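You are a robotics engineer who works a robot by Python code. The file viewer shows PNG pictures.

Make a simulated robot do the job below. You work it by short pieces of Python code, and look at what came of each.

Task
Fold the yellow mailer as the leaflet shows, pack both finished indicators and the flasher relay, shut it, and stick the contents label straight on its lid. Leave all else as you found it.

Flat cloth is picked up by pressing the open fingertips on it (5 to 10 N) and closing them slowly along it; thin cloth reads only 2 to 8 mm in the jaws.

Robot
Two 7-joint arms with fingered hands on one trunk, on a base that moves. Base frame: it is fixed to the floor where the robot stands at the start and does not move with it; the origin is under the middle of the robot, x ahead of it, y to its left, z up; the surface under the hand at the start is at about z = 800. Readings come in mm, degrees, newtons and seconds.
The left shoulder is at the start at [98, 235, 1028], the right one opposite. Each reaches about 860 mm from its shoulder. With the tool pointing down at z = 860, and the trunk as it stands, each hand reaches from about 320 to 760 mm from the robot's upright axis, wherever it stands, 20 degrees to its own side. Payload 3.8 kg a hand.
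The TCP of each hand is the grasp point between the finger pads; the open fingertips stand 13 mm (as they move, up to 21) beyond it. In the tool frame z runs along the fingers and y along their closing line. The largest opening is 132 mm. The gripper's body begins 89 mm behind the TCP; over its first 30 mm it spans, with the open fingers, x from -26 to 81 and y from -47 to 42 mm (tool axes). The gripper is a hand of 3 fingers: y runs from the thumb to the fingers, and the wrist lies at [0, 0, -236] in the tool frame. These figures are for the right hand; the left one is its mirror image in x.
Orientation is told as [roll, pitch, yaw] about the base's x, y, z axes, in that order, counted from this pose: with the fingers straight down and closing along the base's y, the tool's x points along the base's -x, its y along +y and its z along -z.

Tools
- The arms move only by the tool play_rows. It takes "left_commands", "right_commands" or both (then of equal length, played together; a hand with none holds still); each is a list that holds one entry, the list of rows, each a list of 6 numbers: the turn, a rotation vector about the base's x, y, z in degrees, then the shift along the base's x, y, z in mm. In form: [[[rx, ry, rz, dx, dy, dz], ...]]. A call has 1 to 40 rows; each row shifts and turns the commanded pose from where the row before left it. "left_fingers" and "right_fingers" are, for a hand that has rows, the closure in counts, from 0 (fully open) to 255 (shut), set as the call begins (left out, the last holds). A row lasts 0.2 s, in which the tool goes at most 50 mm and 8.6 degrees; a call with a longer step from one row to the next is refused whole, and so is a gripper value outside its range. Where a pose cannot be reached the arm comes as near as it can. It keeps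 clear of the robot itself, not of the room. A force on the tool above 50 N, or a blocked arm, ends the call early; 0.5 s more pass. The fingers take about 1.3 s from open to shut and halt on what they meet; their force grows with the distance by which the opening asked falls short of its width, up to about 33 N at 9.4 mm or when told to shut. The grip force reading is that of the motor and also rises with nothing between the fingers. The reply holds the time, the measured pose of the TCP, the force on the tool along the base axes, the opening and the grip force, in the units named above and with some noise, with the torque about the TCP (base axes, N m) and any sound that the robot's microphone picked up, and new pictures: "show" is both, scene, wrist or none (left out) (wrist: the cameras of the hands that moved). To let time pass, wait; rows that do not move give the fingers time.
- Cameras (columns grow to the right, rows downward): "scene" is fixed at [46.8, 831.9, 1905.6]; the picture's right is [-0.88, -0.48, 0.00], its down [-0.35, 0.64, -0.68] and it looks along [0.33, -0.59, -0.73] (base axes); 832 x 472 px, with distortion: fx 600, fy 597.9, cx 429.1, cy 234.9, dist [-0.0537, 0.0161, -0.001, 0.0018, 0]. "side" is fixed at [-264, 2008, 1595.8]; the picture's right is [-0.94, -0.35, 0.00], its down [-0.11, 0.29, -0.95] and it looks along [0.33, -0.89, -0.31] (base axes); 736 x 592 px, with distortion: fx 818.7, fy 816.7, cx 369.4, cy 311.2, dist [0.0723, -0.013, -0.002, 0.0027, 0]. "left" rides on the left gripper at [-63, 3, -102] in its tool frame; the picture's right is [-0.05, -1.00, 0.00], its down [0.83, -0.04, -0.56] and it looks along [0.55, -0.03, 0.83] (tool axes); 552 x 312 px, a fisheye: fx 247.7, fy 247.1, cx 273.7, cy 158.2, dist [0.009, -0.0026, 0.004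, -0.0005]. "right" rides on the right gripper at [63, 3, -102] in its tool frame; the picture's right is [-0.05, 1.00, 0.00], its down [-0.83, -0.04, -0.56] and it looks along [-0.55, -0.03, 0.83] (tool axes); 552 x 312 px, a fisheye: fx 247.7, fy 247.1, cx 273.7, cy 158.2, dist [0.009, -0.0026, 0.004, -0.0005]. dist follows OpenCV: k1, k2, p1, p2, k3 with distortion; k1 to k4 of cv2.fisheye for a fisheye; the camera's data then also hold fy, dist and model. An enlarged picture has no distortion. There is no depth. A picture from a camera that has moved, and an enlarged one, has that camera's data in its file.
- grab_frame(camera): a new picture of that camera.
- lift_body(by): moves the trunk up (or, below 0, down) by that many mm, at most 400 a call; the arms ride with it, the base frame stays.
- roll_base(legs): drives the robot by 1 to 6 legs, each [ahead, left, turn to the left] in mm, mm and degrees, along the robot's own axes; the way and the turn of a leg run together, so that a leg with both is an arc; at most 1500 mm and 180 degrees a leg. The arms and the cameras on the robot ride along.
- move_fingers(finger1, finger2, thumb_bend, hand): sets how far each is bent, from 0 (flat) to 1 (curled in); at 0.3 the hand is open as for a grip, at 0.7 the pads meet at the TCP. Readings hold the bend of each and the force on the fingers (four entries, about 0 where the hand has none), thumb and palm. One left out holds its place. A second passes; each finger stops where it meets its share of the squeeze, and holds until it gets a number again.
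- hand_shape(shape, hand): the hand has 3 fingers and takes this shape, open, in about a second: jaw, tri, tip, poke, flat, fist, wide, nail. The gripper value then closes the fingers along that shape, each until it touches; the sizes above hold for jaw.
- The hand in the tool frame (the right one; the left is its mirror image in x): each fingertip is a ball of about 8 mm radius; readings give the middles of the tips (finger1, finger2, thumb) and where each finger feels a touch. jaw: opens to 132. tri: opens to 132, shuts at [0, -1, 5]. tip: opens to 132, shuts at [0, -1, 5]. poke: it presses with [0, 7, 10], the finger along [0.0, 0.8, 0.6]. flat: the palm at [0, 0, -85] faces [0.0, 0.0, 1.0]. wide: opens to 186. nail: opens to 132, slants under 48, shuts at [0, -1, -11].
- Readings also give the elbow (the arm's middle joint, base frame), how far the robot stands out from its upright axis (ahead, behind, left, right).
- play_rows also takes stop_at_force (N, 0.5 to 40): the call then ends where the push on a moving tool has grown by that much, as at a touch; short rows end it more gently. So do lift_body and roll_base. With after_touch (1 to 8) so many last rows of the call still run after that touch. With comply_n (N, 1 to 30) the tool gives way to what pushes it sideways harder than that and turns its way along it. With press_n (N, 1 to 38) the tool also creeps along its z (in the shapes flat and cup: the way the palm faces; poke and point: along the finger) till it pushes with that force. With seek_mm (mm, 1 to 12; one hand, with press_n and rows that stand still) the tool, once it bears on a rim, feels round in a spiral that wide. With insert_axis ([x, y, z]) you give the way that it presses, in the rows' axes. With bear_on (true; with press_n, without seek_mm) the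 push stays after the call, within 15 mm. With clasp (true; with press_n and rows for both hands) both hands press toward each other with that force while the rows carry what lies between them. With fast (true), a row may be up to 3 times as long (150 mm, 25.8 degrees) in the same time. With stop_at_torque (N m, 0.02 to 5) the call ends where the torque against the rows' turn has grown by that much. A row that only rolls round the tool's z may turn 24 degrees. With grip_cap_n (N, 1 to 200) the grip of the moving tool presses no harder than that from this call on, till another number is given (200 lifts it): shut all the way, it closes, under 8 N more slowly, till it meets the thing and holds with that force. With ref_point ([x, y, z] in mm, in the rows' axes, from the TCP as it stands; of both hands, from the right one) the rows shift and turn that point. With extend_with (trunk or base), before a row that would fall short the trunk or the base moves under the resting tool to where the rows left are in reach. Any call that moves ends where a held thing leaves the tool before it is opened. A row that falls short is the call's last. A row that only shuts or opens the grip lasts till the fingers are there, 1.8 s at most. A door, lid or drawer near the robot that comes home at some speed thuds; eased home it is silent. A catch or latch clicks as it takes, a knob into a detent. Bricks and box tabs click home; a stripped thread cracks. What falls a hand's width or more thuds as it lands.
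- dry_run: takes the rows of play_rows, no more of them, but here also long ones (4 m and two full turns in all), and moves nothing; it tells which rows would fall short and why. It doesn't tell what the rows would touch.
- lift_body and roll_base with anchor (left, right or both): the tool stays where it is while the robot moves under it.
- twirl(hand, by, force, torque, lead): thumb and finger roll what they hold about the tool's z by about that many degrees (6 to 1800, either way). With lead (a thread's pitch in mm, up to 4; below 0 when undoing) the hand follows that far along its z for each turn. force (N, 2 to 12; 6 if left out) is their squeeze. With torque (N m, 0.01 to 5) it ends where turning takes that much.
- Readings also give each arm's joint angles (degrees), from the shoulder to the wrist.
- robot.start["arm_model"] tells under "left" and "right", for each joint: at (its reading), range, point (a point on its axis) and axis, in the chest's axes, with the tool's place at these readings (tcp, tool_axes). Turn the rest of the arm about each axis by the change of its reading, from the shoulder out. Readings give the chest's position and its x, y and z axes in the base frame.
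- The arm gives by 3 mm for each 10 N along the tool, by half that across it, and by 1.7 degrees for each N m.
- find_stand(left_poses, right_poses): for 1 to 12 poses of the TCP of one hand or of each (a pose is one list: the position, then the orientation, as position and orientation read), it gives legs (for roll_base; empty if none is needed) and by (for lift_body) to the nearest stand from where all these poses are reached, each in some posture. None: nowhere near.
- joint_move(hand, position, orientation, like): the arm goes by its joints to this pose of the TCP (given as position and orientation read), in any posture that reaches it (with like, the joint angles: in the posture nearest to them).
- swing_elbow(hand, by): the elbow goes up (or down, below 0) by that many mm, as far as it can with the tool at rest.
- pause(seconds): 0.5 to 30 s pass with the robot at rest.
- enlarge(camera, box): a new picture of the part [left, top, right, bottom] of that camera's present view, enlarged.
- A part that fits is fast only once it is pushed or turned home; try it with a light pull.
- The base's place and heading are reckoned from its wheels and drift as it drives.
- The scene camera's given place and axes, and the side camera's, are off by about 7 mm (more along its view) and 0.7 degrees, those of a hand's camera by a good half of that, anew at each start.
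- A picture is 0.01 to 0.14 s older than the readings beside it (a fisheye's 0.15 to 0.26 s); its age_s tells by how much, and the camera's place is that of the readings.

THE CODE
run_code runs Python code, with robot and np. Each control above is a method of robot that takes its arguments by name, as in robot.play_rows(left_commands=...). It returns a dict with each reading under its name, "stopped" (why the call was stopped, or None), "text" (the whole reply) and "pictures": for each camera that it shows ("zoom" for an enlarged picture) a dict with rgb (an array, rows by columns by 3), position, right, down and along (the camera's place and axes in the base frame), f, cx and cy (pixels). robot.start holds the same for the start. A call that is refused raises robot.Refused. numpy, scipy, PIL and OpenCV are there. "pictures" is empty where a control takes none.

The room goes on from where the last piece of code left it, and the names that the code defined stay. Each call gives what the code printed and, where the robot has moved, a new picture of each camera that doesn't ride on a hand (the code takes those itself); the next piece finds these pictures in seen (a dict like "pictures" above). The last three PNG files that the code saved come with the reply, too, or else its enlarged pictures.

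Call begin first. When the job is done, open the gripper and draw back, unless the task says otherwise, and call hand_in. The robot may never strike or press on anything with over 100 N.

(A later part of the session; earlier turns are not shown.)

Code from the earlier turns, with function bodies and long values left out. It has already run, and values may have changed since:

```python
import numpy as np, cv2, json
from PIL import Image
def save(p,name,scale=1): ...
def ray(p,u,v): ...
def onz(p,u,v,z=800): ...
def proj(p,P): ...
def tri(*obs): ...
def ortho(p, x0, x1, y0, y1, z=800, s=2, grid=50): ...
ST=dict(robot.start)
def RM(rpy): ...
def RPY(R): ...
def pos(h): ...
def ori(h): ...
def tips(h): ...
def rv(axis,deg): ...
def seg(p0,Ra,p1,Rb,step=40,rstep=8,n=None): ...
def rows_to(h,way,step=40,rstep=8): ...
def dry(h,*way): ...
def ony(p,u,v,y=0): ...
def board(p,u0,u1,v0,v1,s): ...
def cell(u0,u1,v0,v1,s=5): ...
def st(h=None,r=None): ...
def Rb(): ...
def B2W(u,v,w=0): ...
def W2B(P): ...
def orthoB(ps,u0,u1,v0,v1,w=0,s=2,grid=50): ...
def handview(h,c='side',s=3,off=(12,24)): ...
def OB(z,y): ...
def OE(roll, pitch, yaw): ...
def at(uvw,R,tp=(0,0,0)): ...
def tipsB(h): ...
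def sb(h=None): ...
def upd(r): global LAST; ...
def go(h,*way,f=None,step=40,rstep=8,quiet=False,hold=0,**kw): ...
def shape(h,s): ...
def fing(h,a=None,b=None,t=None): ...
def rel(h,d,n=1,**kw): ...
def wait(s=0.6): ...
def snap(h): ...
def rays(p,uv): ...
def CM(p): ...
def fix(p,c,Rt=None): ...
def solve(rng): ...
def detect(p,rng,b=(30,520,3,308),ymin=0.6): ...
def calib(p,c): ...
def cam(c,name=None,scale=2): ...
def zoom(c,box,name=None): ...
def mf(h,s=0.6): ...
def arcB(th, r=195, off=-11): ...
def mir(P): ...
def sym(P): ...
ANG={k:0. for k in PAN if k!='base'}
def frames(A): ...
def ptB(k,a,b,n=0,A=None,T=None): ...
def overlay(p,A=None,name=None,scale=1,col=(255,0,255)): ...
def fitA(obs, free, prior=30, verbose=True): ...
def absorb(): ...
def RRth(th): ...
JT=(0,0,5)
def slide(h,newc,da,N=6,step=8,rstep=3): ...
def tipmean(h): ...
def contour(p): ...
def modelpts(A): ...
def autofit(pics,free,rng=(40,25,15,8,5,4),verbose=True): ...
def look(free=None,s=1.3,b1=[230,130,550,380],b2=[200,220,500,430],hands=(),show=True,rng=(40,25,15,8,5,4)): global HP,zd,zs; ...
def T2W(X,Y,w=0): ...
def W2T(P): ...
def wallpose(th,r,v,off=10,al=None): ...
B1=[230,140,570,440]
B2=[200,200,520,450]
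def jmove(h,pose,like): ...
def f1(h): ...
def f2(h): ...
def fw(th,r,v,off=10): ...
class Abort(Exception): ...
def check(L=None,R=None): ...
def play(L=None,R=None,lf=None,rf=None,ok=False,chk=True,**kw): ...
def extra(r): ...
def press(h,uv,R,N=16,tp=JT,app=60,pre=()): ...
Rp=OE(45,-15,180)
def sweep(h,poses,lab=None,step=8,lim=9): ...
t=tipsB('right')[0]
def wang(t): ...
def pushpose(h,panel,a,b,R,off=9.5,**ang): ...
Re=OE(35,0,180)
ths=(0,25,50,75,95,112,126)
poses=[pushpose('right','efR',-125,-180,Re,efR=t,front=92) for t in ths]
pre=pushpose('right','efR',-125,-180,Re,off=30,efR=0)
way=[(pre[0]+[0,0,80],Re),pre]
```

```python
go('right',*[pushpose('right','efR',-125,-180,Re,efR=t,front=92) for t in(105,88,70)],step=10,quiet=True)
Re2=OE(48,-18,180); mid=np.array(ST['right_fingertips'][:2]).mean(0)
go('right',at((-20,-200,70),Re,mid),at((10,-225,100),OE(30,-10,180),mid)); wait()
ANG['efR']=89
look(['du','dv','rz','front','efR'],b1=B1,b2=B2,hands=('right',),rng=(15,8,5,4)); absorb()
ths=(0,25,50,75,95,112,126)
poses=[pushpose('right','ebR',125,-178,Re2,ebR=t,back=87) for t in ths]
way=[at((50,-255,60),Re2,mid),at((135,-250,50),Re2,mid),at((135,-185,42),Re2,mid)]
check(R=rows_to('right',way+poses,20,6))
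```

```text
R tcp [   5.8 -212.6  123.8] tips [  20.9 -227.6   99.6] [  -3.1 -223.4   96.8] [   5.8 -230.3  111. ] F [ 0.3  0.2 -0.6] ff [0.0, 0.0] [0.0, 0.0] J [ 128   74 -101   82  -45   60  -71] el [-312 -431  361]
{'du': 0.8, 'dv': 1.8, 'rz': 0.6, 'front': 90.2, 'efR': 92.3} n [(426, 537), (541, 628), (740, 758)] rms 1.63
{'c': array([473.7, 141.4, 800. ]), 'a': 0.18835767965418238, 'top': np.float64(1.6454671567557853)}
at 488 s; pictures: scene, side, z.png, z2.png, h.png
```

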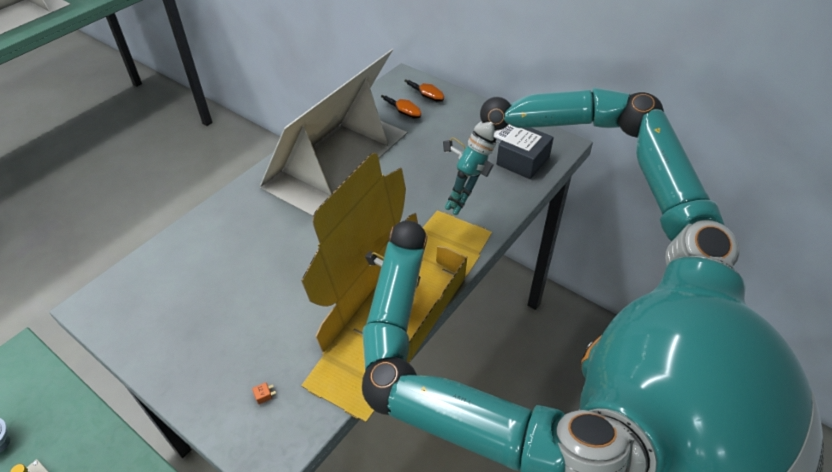

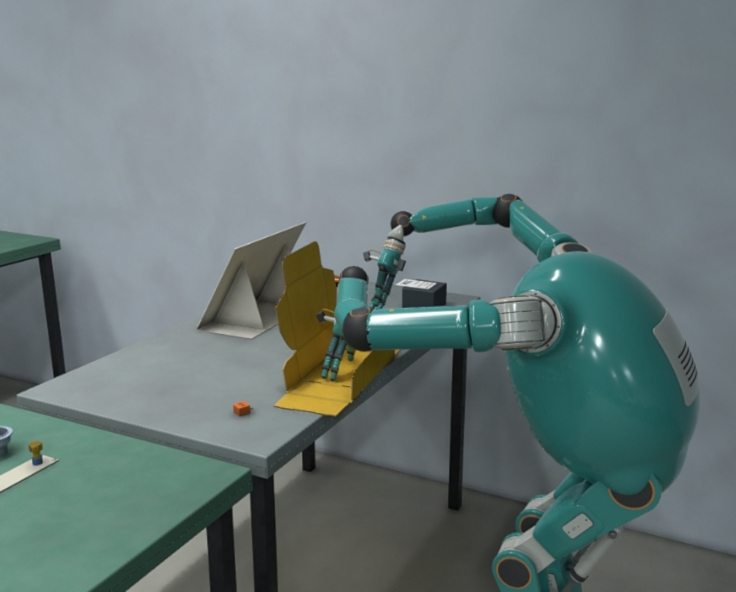

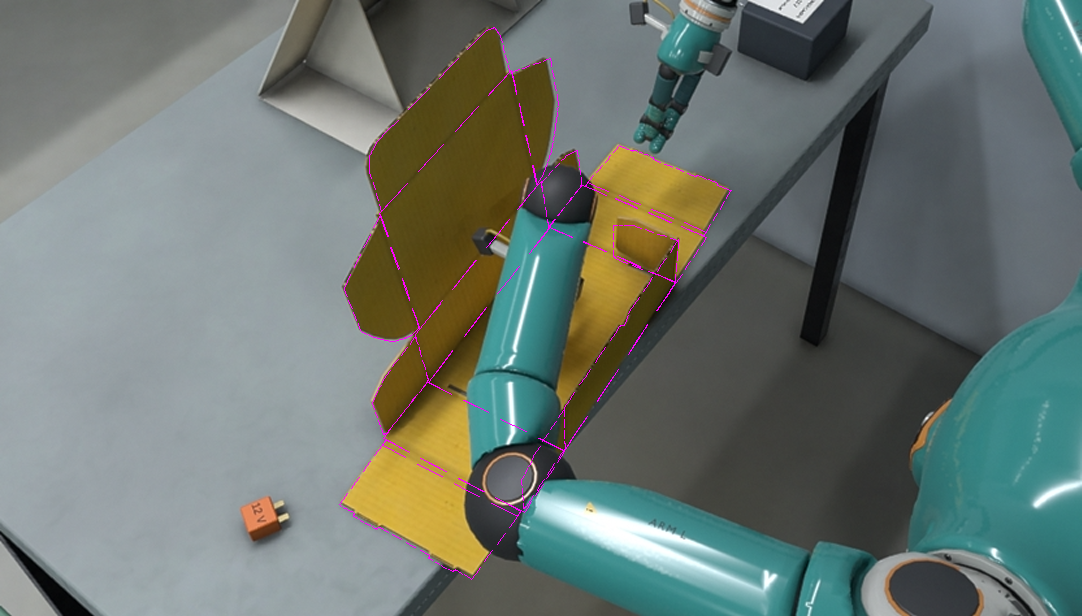

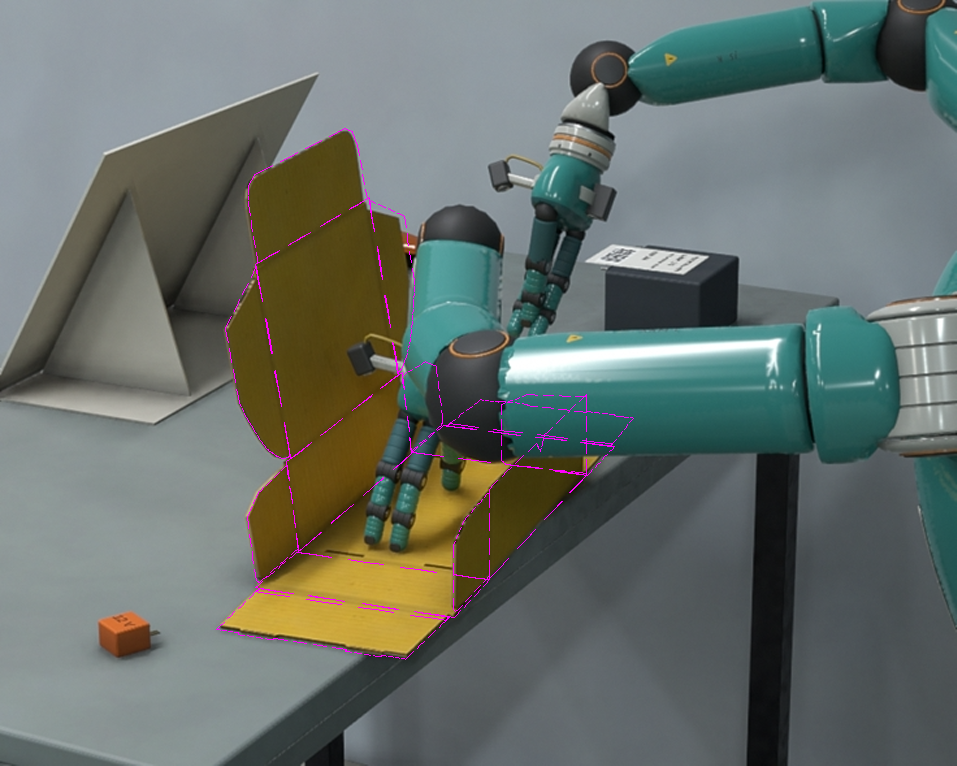

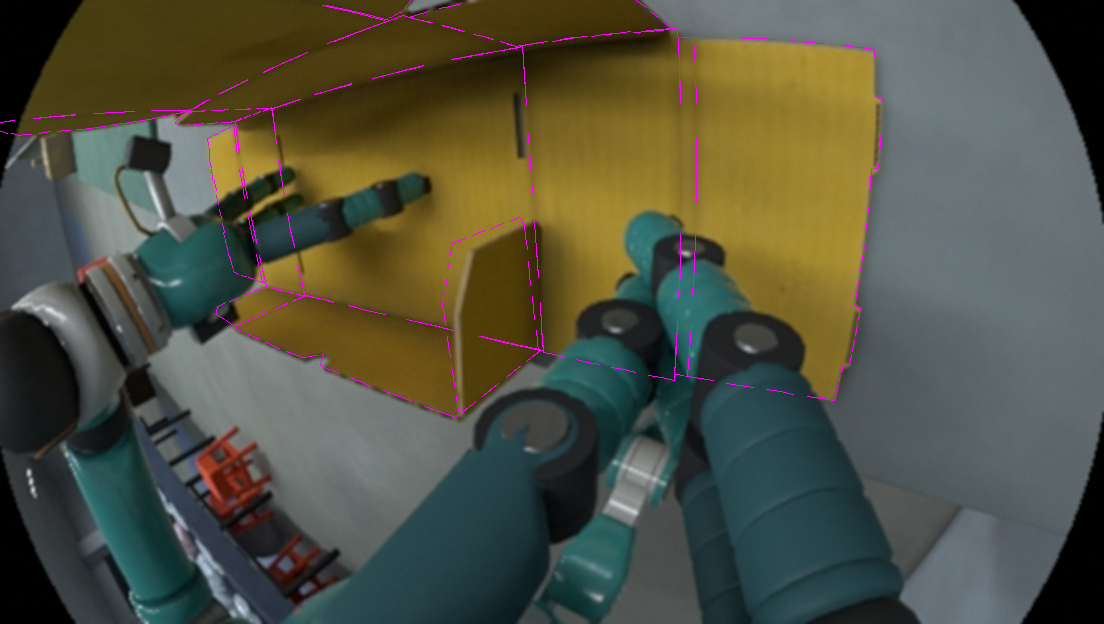

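```python
ANG['efR']=88
go('right',*way,step=15,stop_at_force=4)
sweep('right',poses,ths,lim=6)
ANG['ebR']=126
Hm=overlay(cam('right'),scale=1.7)
go('right',*[pushpose('right','ebR',125,-178,Re2,ebR=t,back=87) for t in(105,88,72)],step=10,quiet=True)
go('right',at((10,-200,70),Re2,mid),at((10,-215,110),OE(30,-15,180),mid)); wait()
ANG['ebR']=89
look(['du','dv','rz','front','back','lid'],b1=B1,b2=B2,hands=('right',),rng=(15,8,5,4)); absorb()
Image.fromarray(np.hstack([Hm,overlay(HP[0],scale=1.7)])).save('h.png')
```

```text
R tcp [ 130.7 -179.2   70.5] tips [ 147.2 -188.    44.3] [ 124.1 -180.6   40.9] [ 130.7 -192.2   53. ] F [ 0.5 -1.1 -0.2] ff [0.1, 0.0] [0.0, 0.0] J [111  51 -92  41 -25  60 -94] el [-241 -349  269]
0 [ 0.4 -0.1 -0.2] [[119.0, -180.0, 41.0], [96.0, -172.0, 37.0]]
25 [ 0.8 -0.  -0.1] [[96.0, -186.0, 44.0], [73.0, -179.0, 40.0]]
50 [ 1.2 -0.5 -0. ] [[72.0, -177.0, 43.0], [49.0, -170.0, 40.0]]
75 [ 0.7 -0.3 -0.2] [[51.0, -158.0, 45.0], [28.0, -151.0, 41.0]]
95 [ 0.3 -0.7  0.2] [[47.0, -137.0, 46.0], [23.0, -130.0, 42.0]]
112 [-0.1 -1.4  0.3] [[46.0, -119.0, 47.0], [23.0, -112.0, 43.0]]
126 [ 0.1 -1.1  0.5] [[48.0, -108.0, 44.0], [25.0, -101.0, 41.0]]
R tcp [   5.  -201.8  134.6] tips [  21.  -217.6  111.6] [  -2.5 -212.4  107.1] [   5.  -219.5  121.9] F [-0.5 -0.3 -1.1] ff [0.0, 0.0] [0.0, 0.1] J [ 130   75 -103   88  -48   53  -67] el [-328 -435  379]
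{'du': -0.1, 'dv': -1.0, 'rz': 0.0, 'front': 90.4, 'back': 86.3, 'lid': -1.8} n [(438, 517), (528, 598), (784, 806)] rms 1.48
{'c': array([473.6, 140.4, 800. ]), 'a': 0.2268926365976351, 'top': np.float64(1.6454671567557853)}
at 514 s; pictures: scene, side, z.png, z2.png, h.png
```

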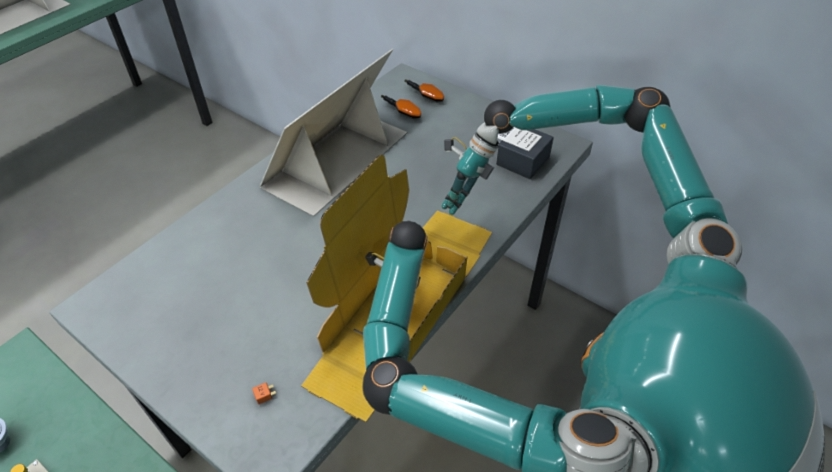

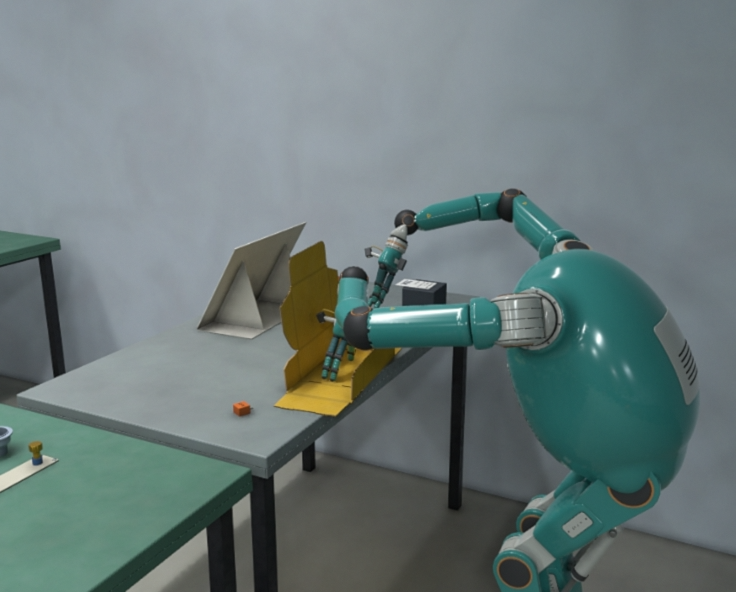

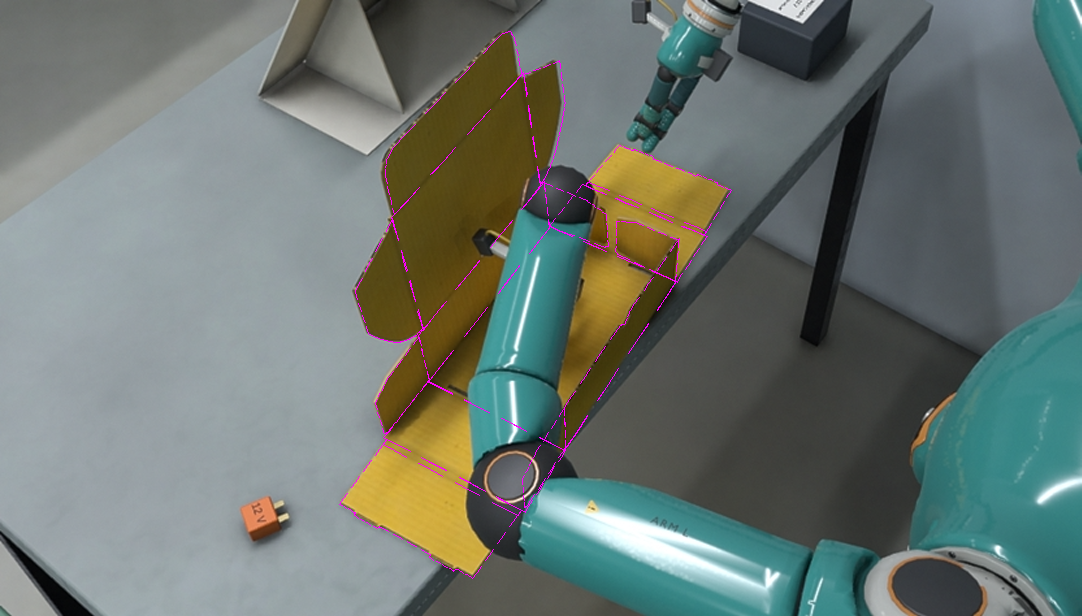

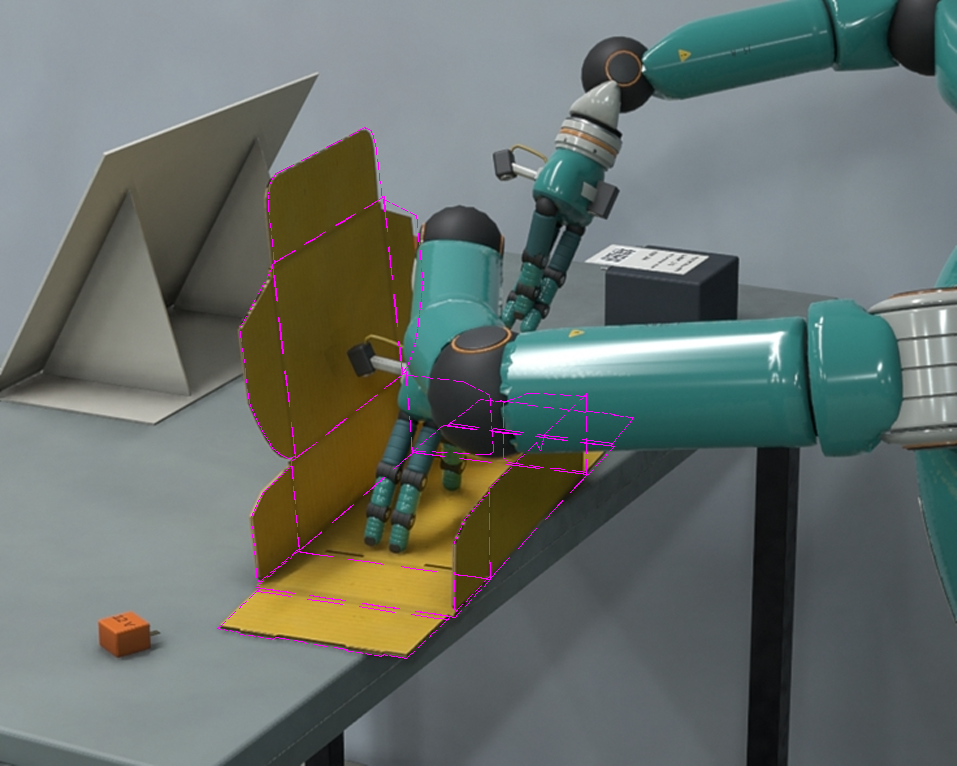

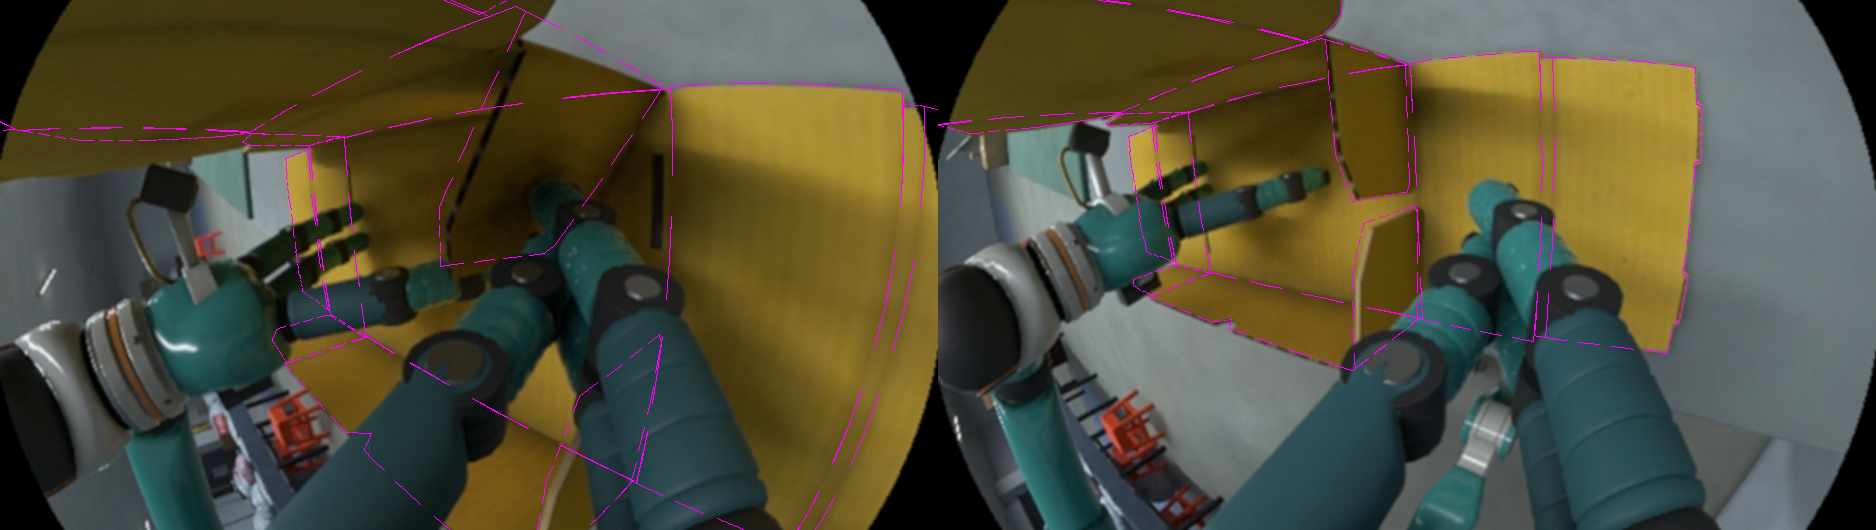

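```python
rel('left',(-15,0,110),5,quiet=True)
go('left',at((-60,220,160),OE(-20,-5,0)),quiet=True)
shape('left','flat'); shape('right','jaw'); wait(0.5)
press('right',(12,-25),OE(0,-9,180),N=17,app=125)
print(ST['left_fingertips'])
Re=OE(-35,0,0)
ths=(0,25,50,75,95,112,126)
poses=[pushpose('left','efL',-125,180,Re,efL=t,front=91) for t in ths]
pre=pushpose('left','efL',-125,180,Re,off=30,efL=0)
way=[(pre[0]+[0,0,80],Re),pre]
check(L=rows_to('left',way+poses,20,6))
go('left',*way,step=20)
sweep('left',poses,ths,lim=6)
go('left',*[pushpose('left','efL',-125,180,Re,efL=t,front=91) for t in(105,88,70)],step=10,quiet=True)
Re2=OE(-48,-18,0); mid=np.array(ST['left_fingertips'][:2]).mean(0)
go('left',at((-20,200,70),Re,mid),at((10,225,100),OE(-30,-10,0),mid)); wait()
ANG['efL']=89
look(['du','dv','rz','front','back','lid'],b1=B1,b2=B2,hands=('left',),rng=(15,8,5,4)); absorb()
```

```text
R tcp [ 11.9 -24.9  15. ] tips [ 25.  -98.7  13. ] [   0.8 -100.2    9.2] [12.4 49.8 10.1] F [-0.5  1.2 13.5] ff [0.0, 11.5] [6.1, 0.0] J [ 135   31 -115   74  -67   58  -35] el [-214 -217  369]
[[-12.1, 22.9, 15.7], [12.8, 23.0, 16.1], [-0.4, 21.4, 1.8]]
L tcp [-125.   168.7   67.7] tips [-113.   178.4   41.7] [-137.9  178.3   41.3] [-124.7  185.2   54. ] F [ 0.4 -0.2 -0.3] ff [0.1, 0.0] [0.0, 0.0] J [ 63  84 -31 122 -73  64 -34] el [-298  545  239]
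0 [ 0.  -0.1 -0.3] [[-93.0, 179.0, 41.0], [-117.0, 179.0, 41.0]]
25 [-1.2  0.3  0.1] [[-68.0, 183.0, 41.0], [-93.0, 183.0, 41.0]]
50 [-0.5  0.3  0. ] [[-42.0, 173.0, 40.0], [-67.0, 173.0, 40.0]]
75 [-0.4  0.3 -0.3] [[-21.0, 152.0, 40.0], [-46.0, 151.0, 40.0]]
95 [-0.4  0.5  0.4] [[-18.0, 132.0, 40.0], [-43.0, 131.0, 40.0]]
112 [-0.   1.2  0.4] [[-16.0, 119.0, 41.0], [-40.0, 120.0, 40.0]]
126 [ 0.3  1.1 -0.3] [[-19.0, 106.0, 40.0], [-43.0, 106.0, 40.0]]
L tcp [  9.1 213.1 125.9] tips [ 23.6 226.2 102.8] [  0.4 224.1  99.1] [  9.7 230.7 113.7] F [-0.7 -0.6  0.8] ff [0.1, 0.0] [0.0, 0.1] J [ 80  78 -34  99 -78  76 -41] el [-257  513  251]
{'du': 2.3, 'dv': -2.3, 'rz': 0.8, 'front': 90.6, 'back': 86.3, 'lid': -1.7} n [(615, 666), (566, 694), (711, 760)] rms 1.63
{'c': array([475.9, 138.2, 800. ]), 'a': 1.056750629312388, 'top': np.float64(1.6454671567557853)}
at 545 s; pictures: scene, side, z.png, z2.png, h.png
```

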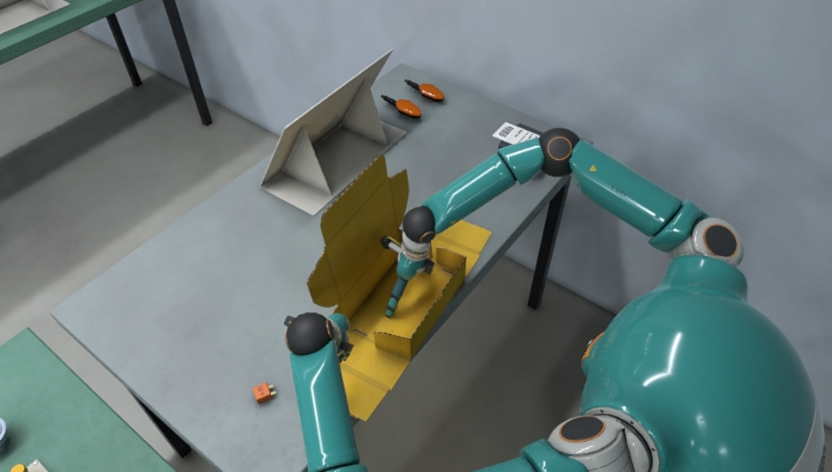

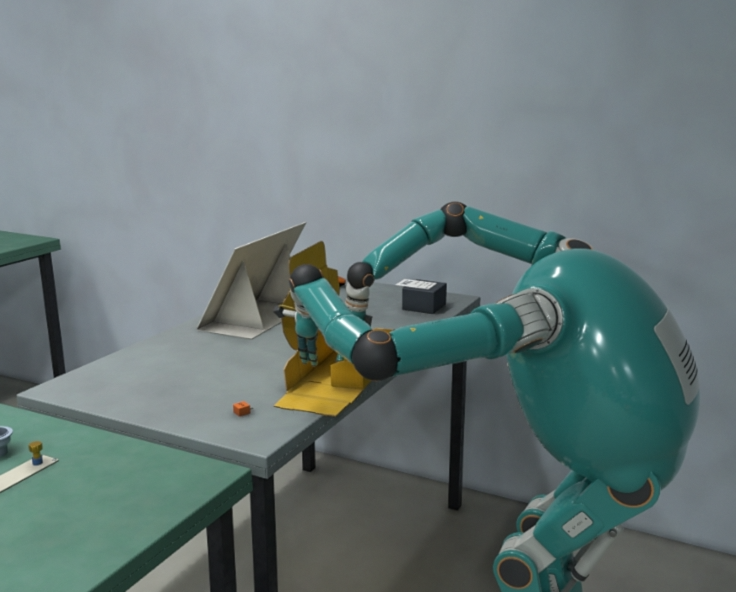

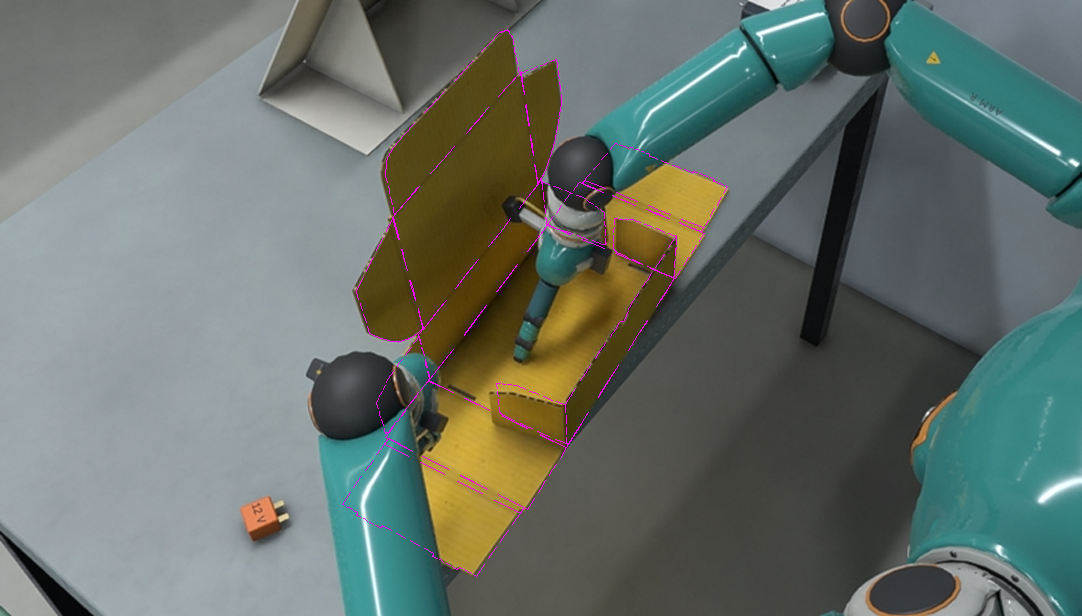

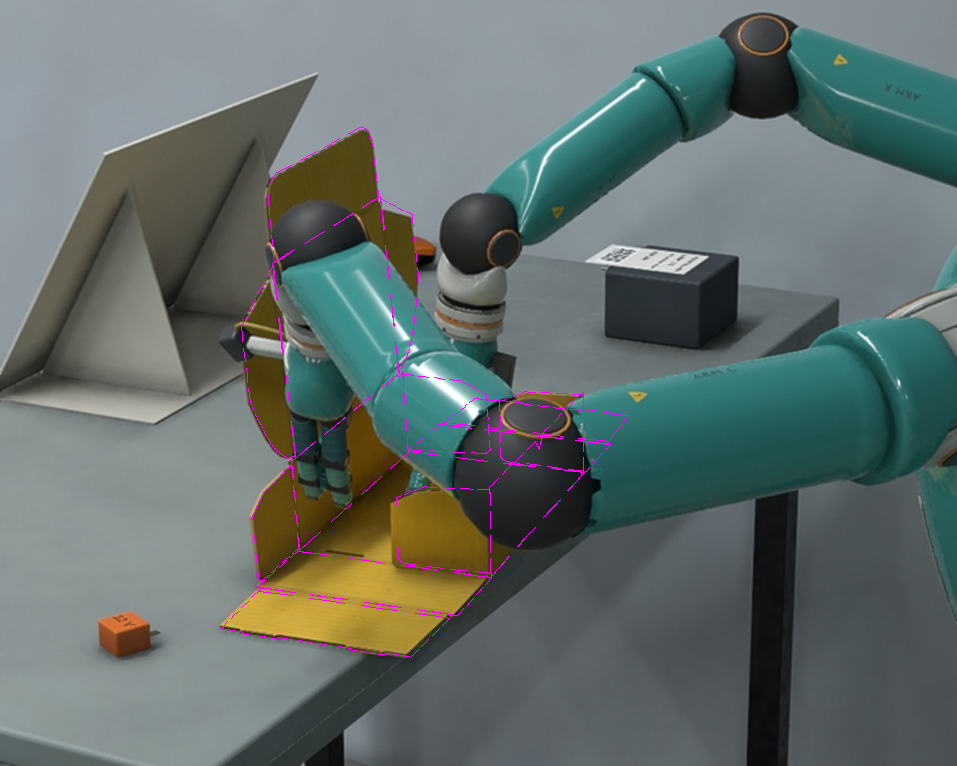

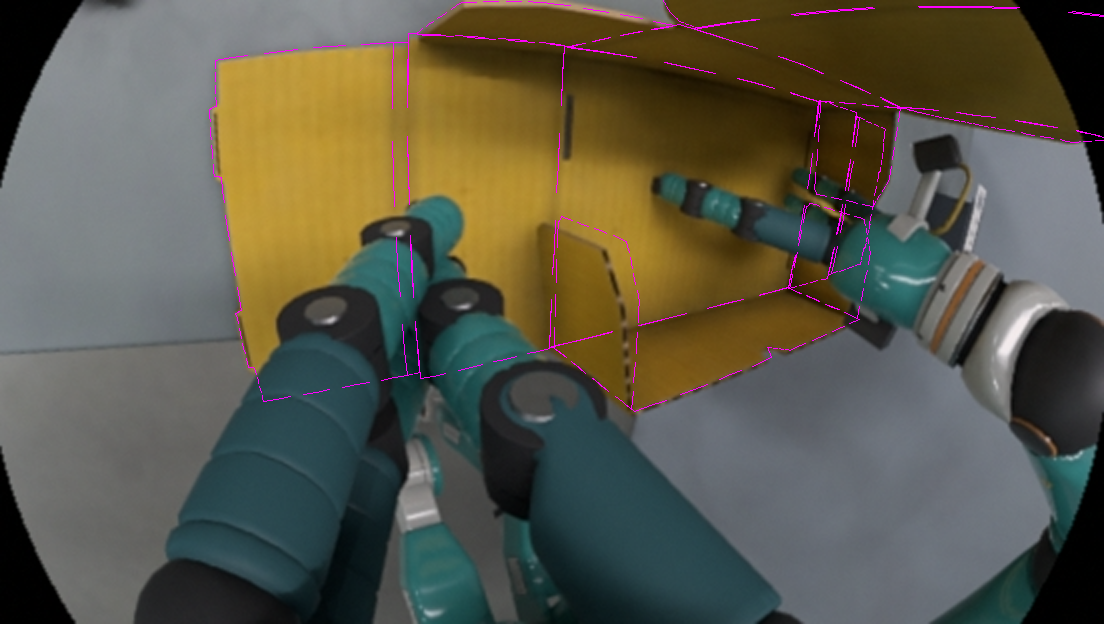

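```python
ANG['efL']=81
go('left',at((-20,190,55),Re,mid),pushpose('left','efL',-125,182,Re,efL=72),step=15,quiet=True)
ths=(100,120,133)
sweep('left',[pushpose('left','efL',-125,184,Re,efL=t,front=91) for t in ths],ths,lim=6)
go('left',*[pushpose('left','efL',-125,182,Re,efL=t,front=91) for t in(110,90,70)],step=10,quiet=True)
ths=(0,25,50,75,95,112,128)
poses=[pushpose('left','ebL',125,180,Re2,ebL=t,back=88) for t in ths]
way=[at((-15,200,60),Re,mid),at((50,255,60),Re2,mid),at((135,250,50),Re2,mid),at((135,185,42),Re2,mid)]
check(L=rows_to('left',way+poses,20,6))
go('left',*way,step=15,stop_at_force=4)
sweep('left',poses,ths,lim=6)
go('left',*[pushpose('left','ebL',125,180,Re2,ebL=t,back=88) for t in(105,88,72)],step=10,quiet=True)
go('left',at((10,200,70),Re2,mid),at((0,190,130),OE(-10,-25,0),mid)); wait()
ANG.update(efL=89,ebL=89)
look(['du','dv','rz','front','back','lid'],b1=B1,b2=B2,hands=('left',),rng=(15,8,5,4)); absorb()
```

```text
100 [ 0.2  1.  -0.1] [[-13.0, 126.0, 38.0], [-37.0, 127.0, 38.0]]
120 [ 0.5  1.1 -0.1] [[-17.0, 109.0, 40.0], [-41.0, 110.0, 39.0]]
133 [-0.1  1.  -0. ] [[-16.0, 100.0, 40.0], [-40.0, 101.0, 40.0]]
L tcp [130.2 177.3  67.9] tips [146.7 183.9  43.4] [123.4 178.6  38. ] [131.4 190.3  50.9] F [ 0.1 -0.5 -0.4] ff [0.0, 0.0] [0.0, 0.0] J [ 77  61 -34  71 -76  60 -62] el [-213  463  181]
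0 [ 0.2  0.2 -0.3] [[118.0, 183.0, 43.0], [95.0, 177.0, 38.0]]
25 [ 1.4  0.3 -0.1] [[94.0, 186.0, 44.0], [71.0, 181.0, 39.0]]
50 [ 0.7  0.2 -0.2] [[69.0, 176.0, 44.0], [46.0, 171.0, 39.0]]
75 [ 0.5  0.6 -0.3] [[50.0, 157.0, 45.0], [27.0, 152.0, 40.0]]
95 [ 0.4  0.5 -0.3] [[42.0, 133.0, 45.0], [19.0, 128.0, 40.0]]
112 [0.1 1.1 0.1] [[44.0, 119.0, 45.0], [21.0, 114.0, 40.0]]
128 [-0.2  1.1  0.2] [[47.0, 104.0, 46.0], [24.0, 99.0, 41.0]]
L tcp [ -6.3 169.  146.4] tips [ 11.3 190.  133.6] [-10.7 188.4 123.1] [ -5.2 189.8 141.3] F [ 0.3  0.1 -1.1] ff [0.1, 0.0] [0.0, 0.1] J [  94   71  -45  116 -105   90  -16] el [-209  474  274]
{'du': -0.4, 'dv': -0.2, 'rz': -0.0, 'front': 88.9, 'back': 86.8, 'lid': -0.6} n [(456, 551), (534, 653), (634, 785)] rms 1.47
{'c': array([475.5, 138. , 800. ]), 'a': 1.0294428015023822, 'top': np.float64(1.6454671567557853)}
at 583 s; pictures: scene, side, z.png, z2.png, h.png
```

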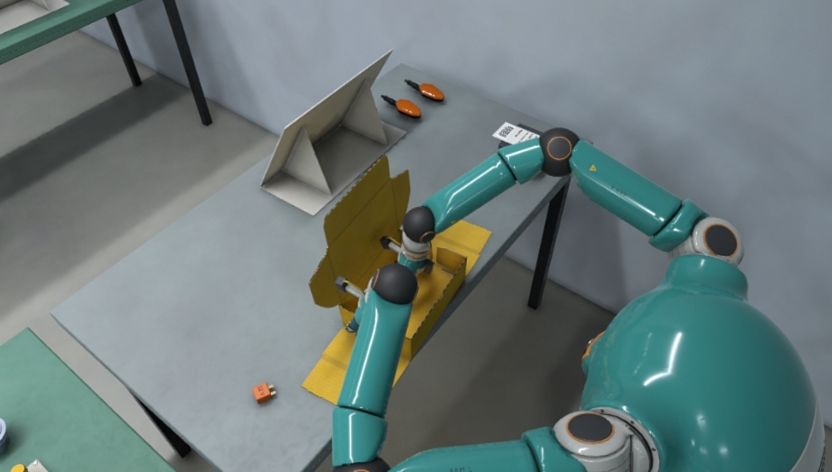

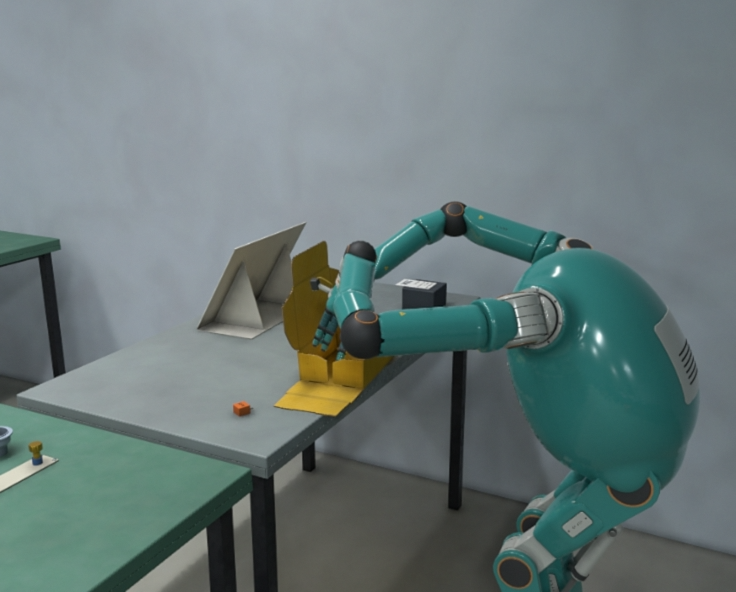

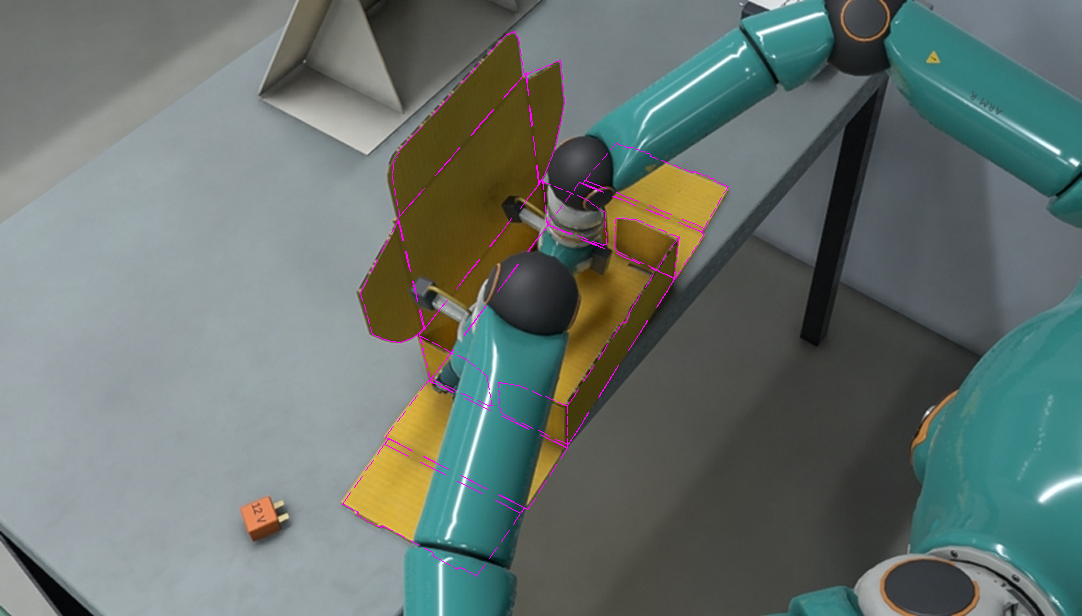

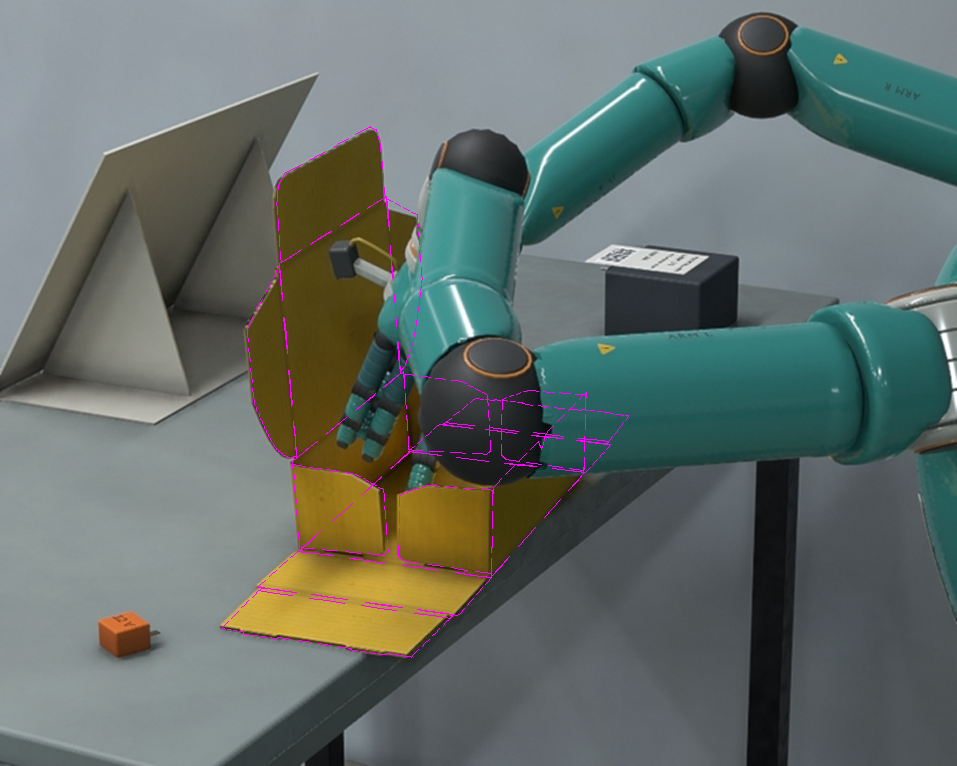

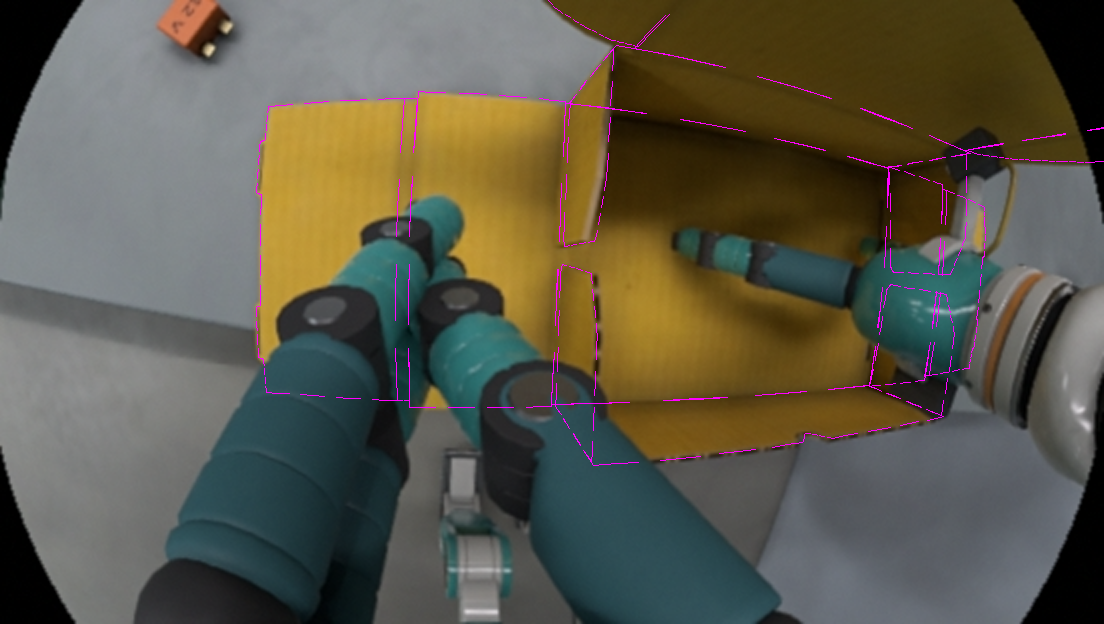

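```python
rel('right',(0,0,14),quiet=True)
press('right',(16,-36),OE(0,-9,180),N=17,app=30)
shape('left','jaw')
Rs=OE(-75,0,0); HK=(0,40.5,5)
go('left',at((-50,290,110),OE(-35,-10,0),HK),at((-76,330,40),Rs,HK),f=130,step=25)
print(W2T(B2W(-76+12,275,0)),W2T(B2W(-76+12,330,0)))
go('left',at((-76,325,-14),Rs,HK),step=10,stop_at_force=3)
go('left',at((-76,268,-14),Rs,HK),step=10,stop_at_force=3)
wait(); overlay(cam('left'),name='h.png',scale=2);
```

```text
R tcp [ 15.5 -34.3  15.6] tips [  28.2 -108.1   13.3] [   3.7 -110.4   10.7] [16.4 40.7 11.6] F [-0.6  2.  11.4] ff [0.1, 12.7] [4.7, 0.0] J [ 134   33 -114   73  -67   59  -37] el [-222 -223  364]
L tcp [-77.1 324.5  80.6] tips [-65. 330.  40.] [-89.5 328.6  40.5] [-77.6 309.6 120.4] F [-0.6  0.6 -0.1] ff [0.0, 0.0] [0.0, 0.1] J [ 30  84 -12  84 -20  75 -99] el [-368  586  205]
[-18.8 279.9   0. ] [-26.1 334.4   0. ]
L tcp [-75.6 320.9  25.4] tips [-63.9 326.6 -15.3] [-88.4 325.3 -14.6] [-75.7 305.7  65.1] F [-0.5 -0.3  0.4] ff [0.0, 0.1] [0.1, 0.0] J [  32   78  -17   80  -25   76 -101] el [-362  574  171]
L tcp [-77.9 260.9  27.6] tips [-66.  266.2 -13.1] [-90.5 264.9 -12.5] [-78.1 246.2  67.5] F [ 0.5  0.1 -0.2] ff [0.0, 0.0] [0.0, 0.0] J [ 35  76 -19  89 -26  66 -98] el [-351  571  159]
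at 597 s; pictures: scene, side, h.png
```

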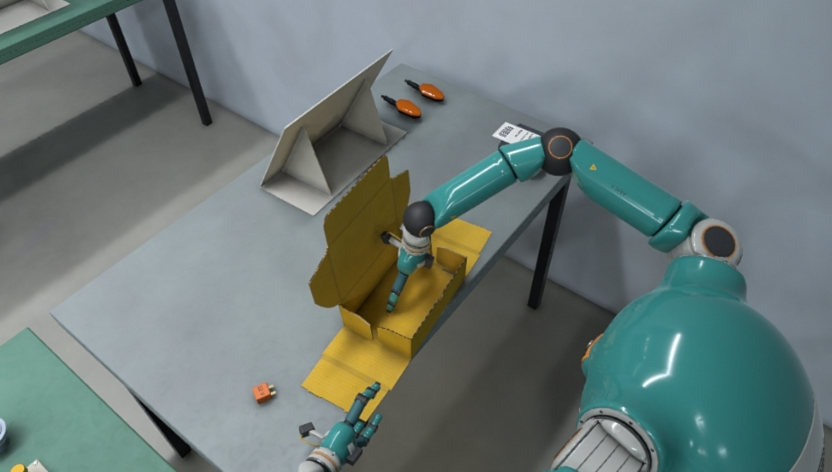

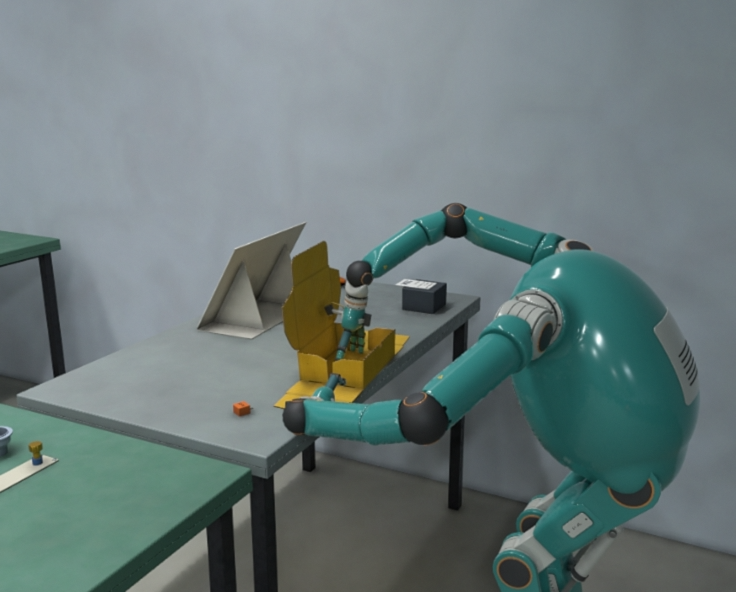

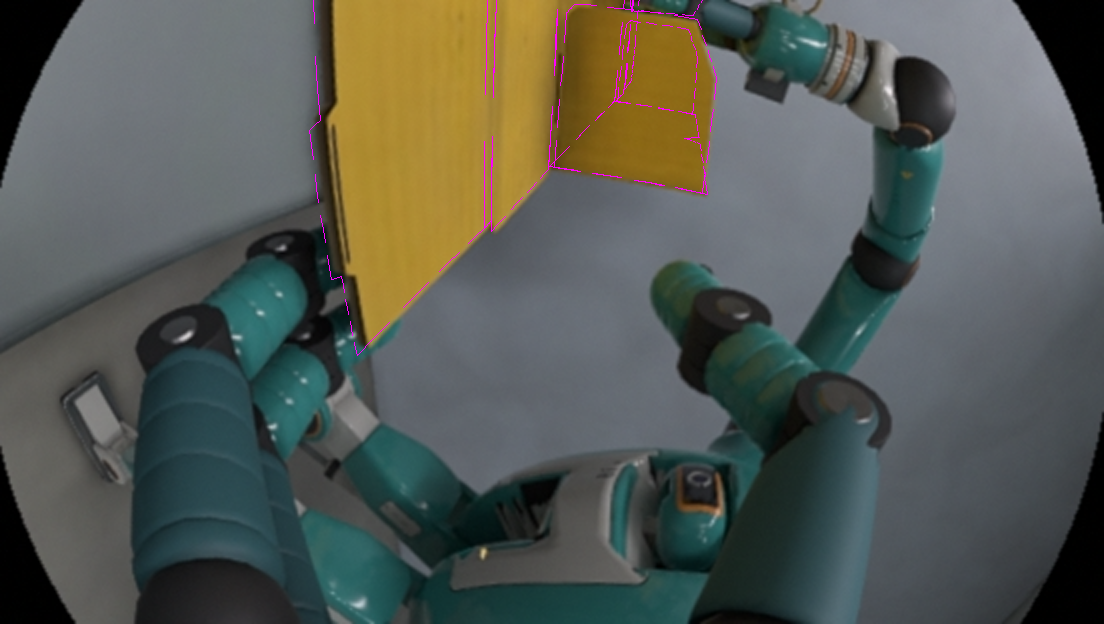

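```python
def sidept(s,th,dl,r2=55,off=9.5):
    # outer at th from flat, inner leading by dl; point on the inner panel's outside
    t=np.radians(th); a=np.radians(th+dl/2); b=np.radians(th+dl)
    P=np.array([127,1.2])+79.5*np.array([np.cos(t),np.sin(t)])+7*np.array([np.cos(a),np.sin(a)])+r2*np.array([np.cos(b),np.sin(b)])+off*np.array([np.sin(b),-np.cos(b)])
    return s*P[0],P[1]
pl=[(0,0,-76),(8,8,-74),(20,18,-55),(38,26,-35),(55,27,-25),(72,27,-20),(88,27,-20)]
poses=[at((u,*sidept(1,th,dl)),Rs,HK) for th,dl,u in pl]
sweep('left',poses,pl,lim=7)
ANG.update(oL=88,sL=14,iL=13)
look(['oL','sL','iL'],b1=B1,b2=B2,hands=('left',),rng=(15,8,5,4))
```

```text
(0, 0, -76) [ 0.   0.5 -0.1] [[-62.0, 268.0, -8.0], [-86.0, 266.0, -7.0]]
(8, 8, -74) [-0.1 -0.6 -0.5] [[-60.0, 268.0, 19.0], [-85.0, 267.0, 19.0]]
(20, 18, -55) [-0.9  0.7 -0.3] [[-46.0, 258.0, 59.0], [-69.0, 257.0, 59.0]]
(38, 26, -35) [ 0.1  0.7 -0.7] [[-23.0, 226.0, 99.0], [-47.0, 226.0, 100.0]]
(55, 27, -25) [-0.3  0.4 -0.1] [[-13.0, 191.0, 127.0], [-37.0, 192.0, 126.0]]
(72, 27, -20) [-0.   1.1 -0.4] [[-7.0, 152.0, 140.0], [-31.0, 154.0, 140.0]]
(88, 27, -20) [0.1 1.  0.6] [[-8.0, 112.0, 141.0], [-32.0, 113.0, 140.0]]
{'oL': 87.1, 'sL': 25.4, 'iL': 4.6} n [(501, 616), (461, 583), (440, 455)] rms 1.67
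at 615 s; pictures: scene, side, z.png, z2.png, h.png
```

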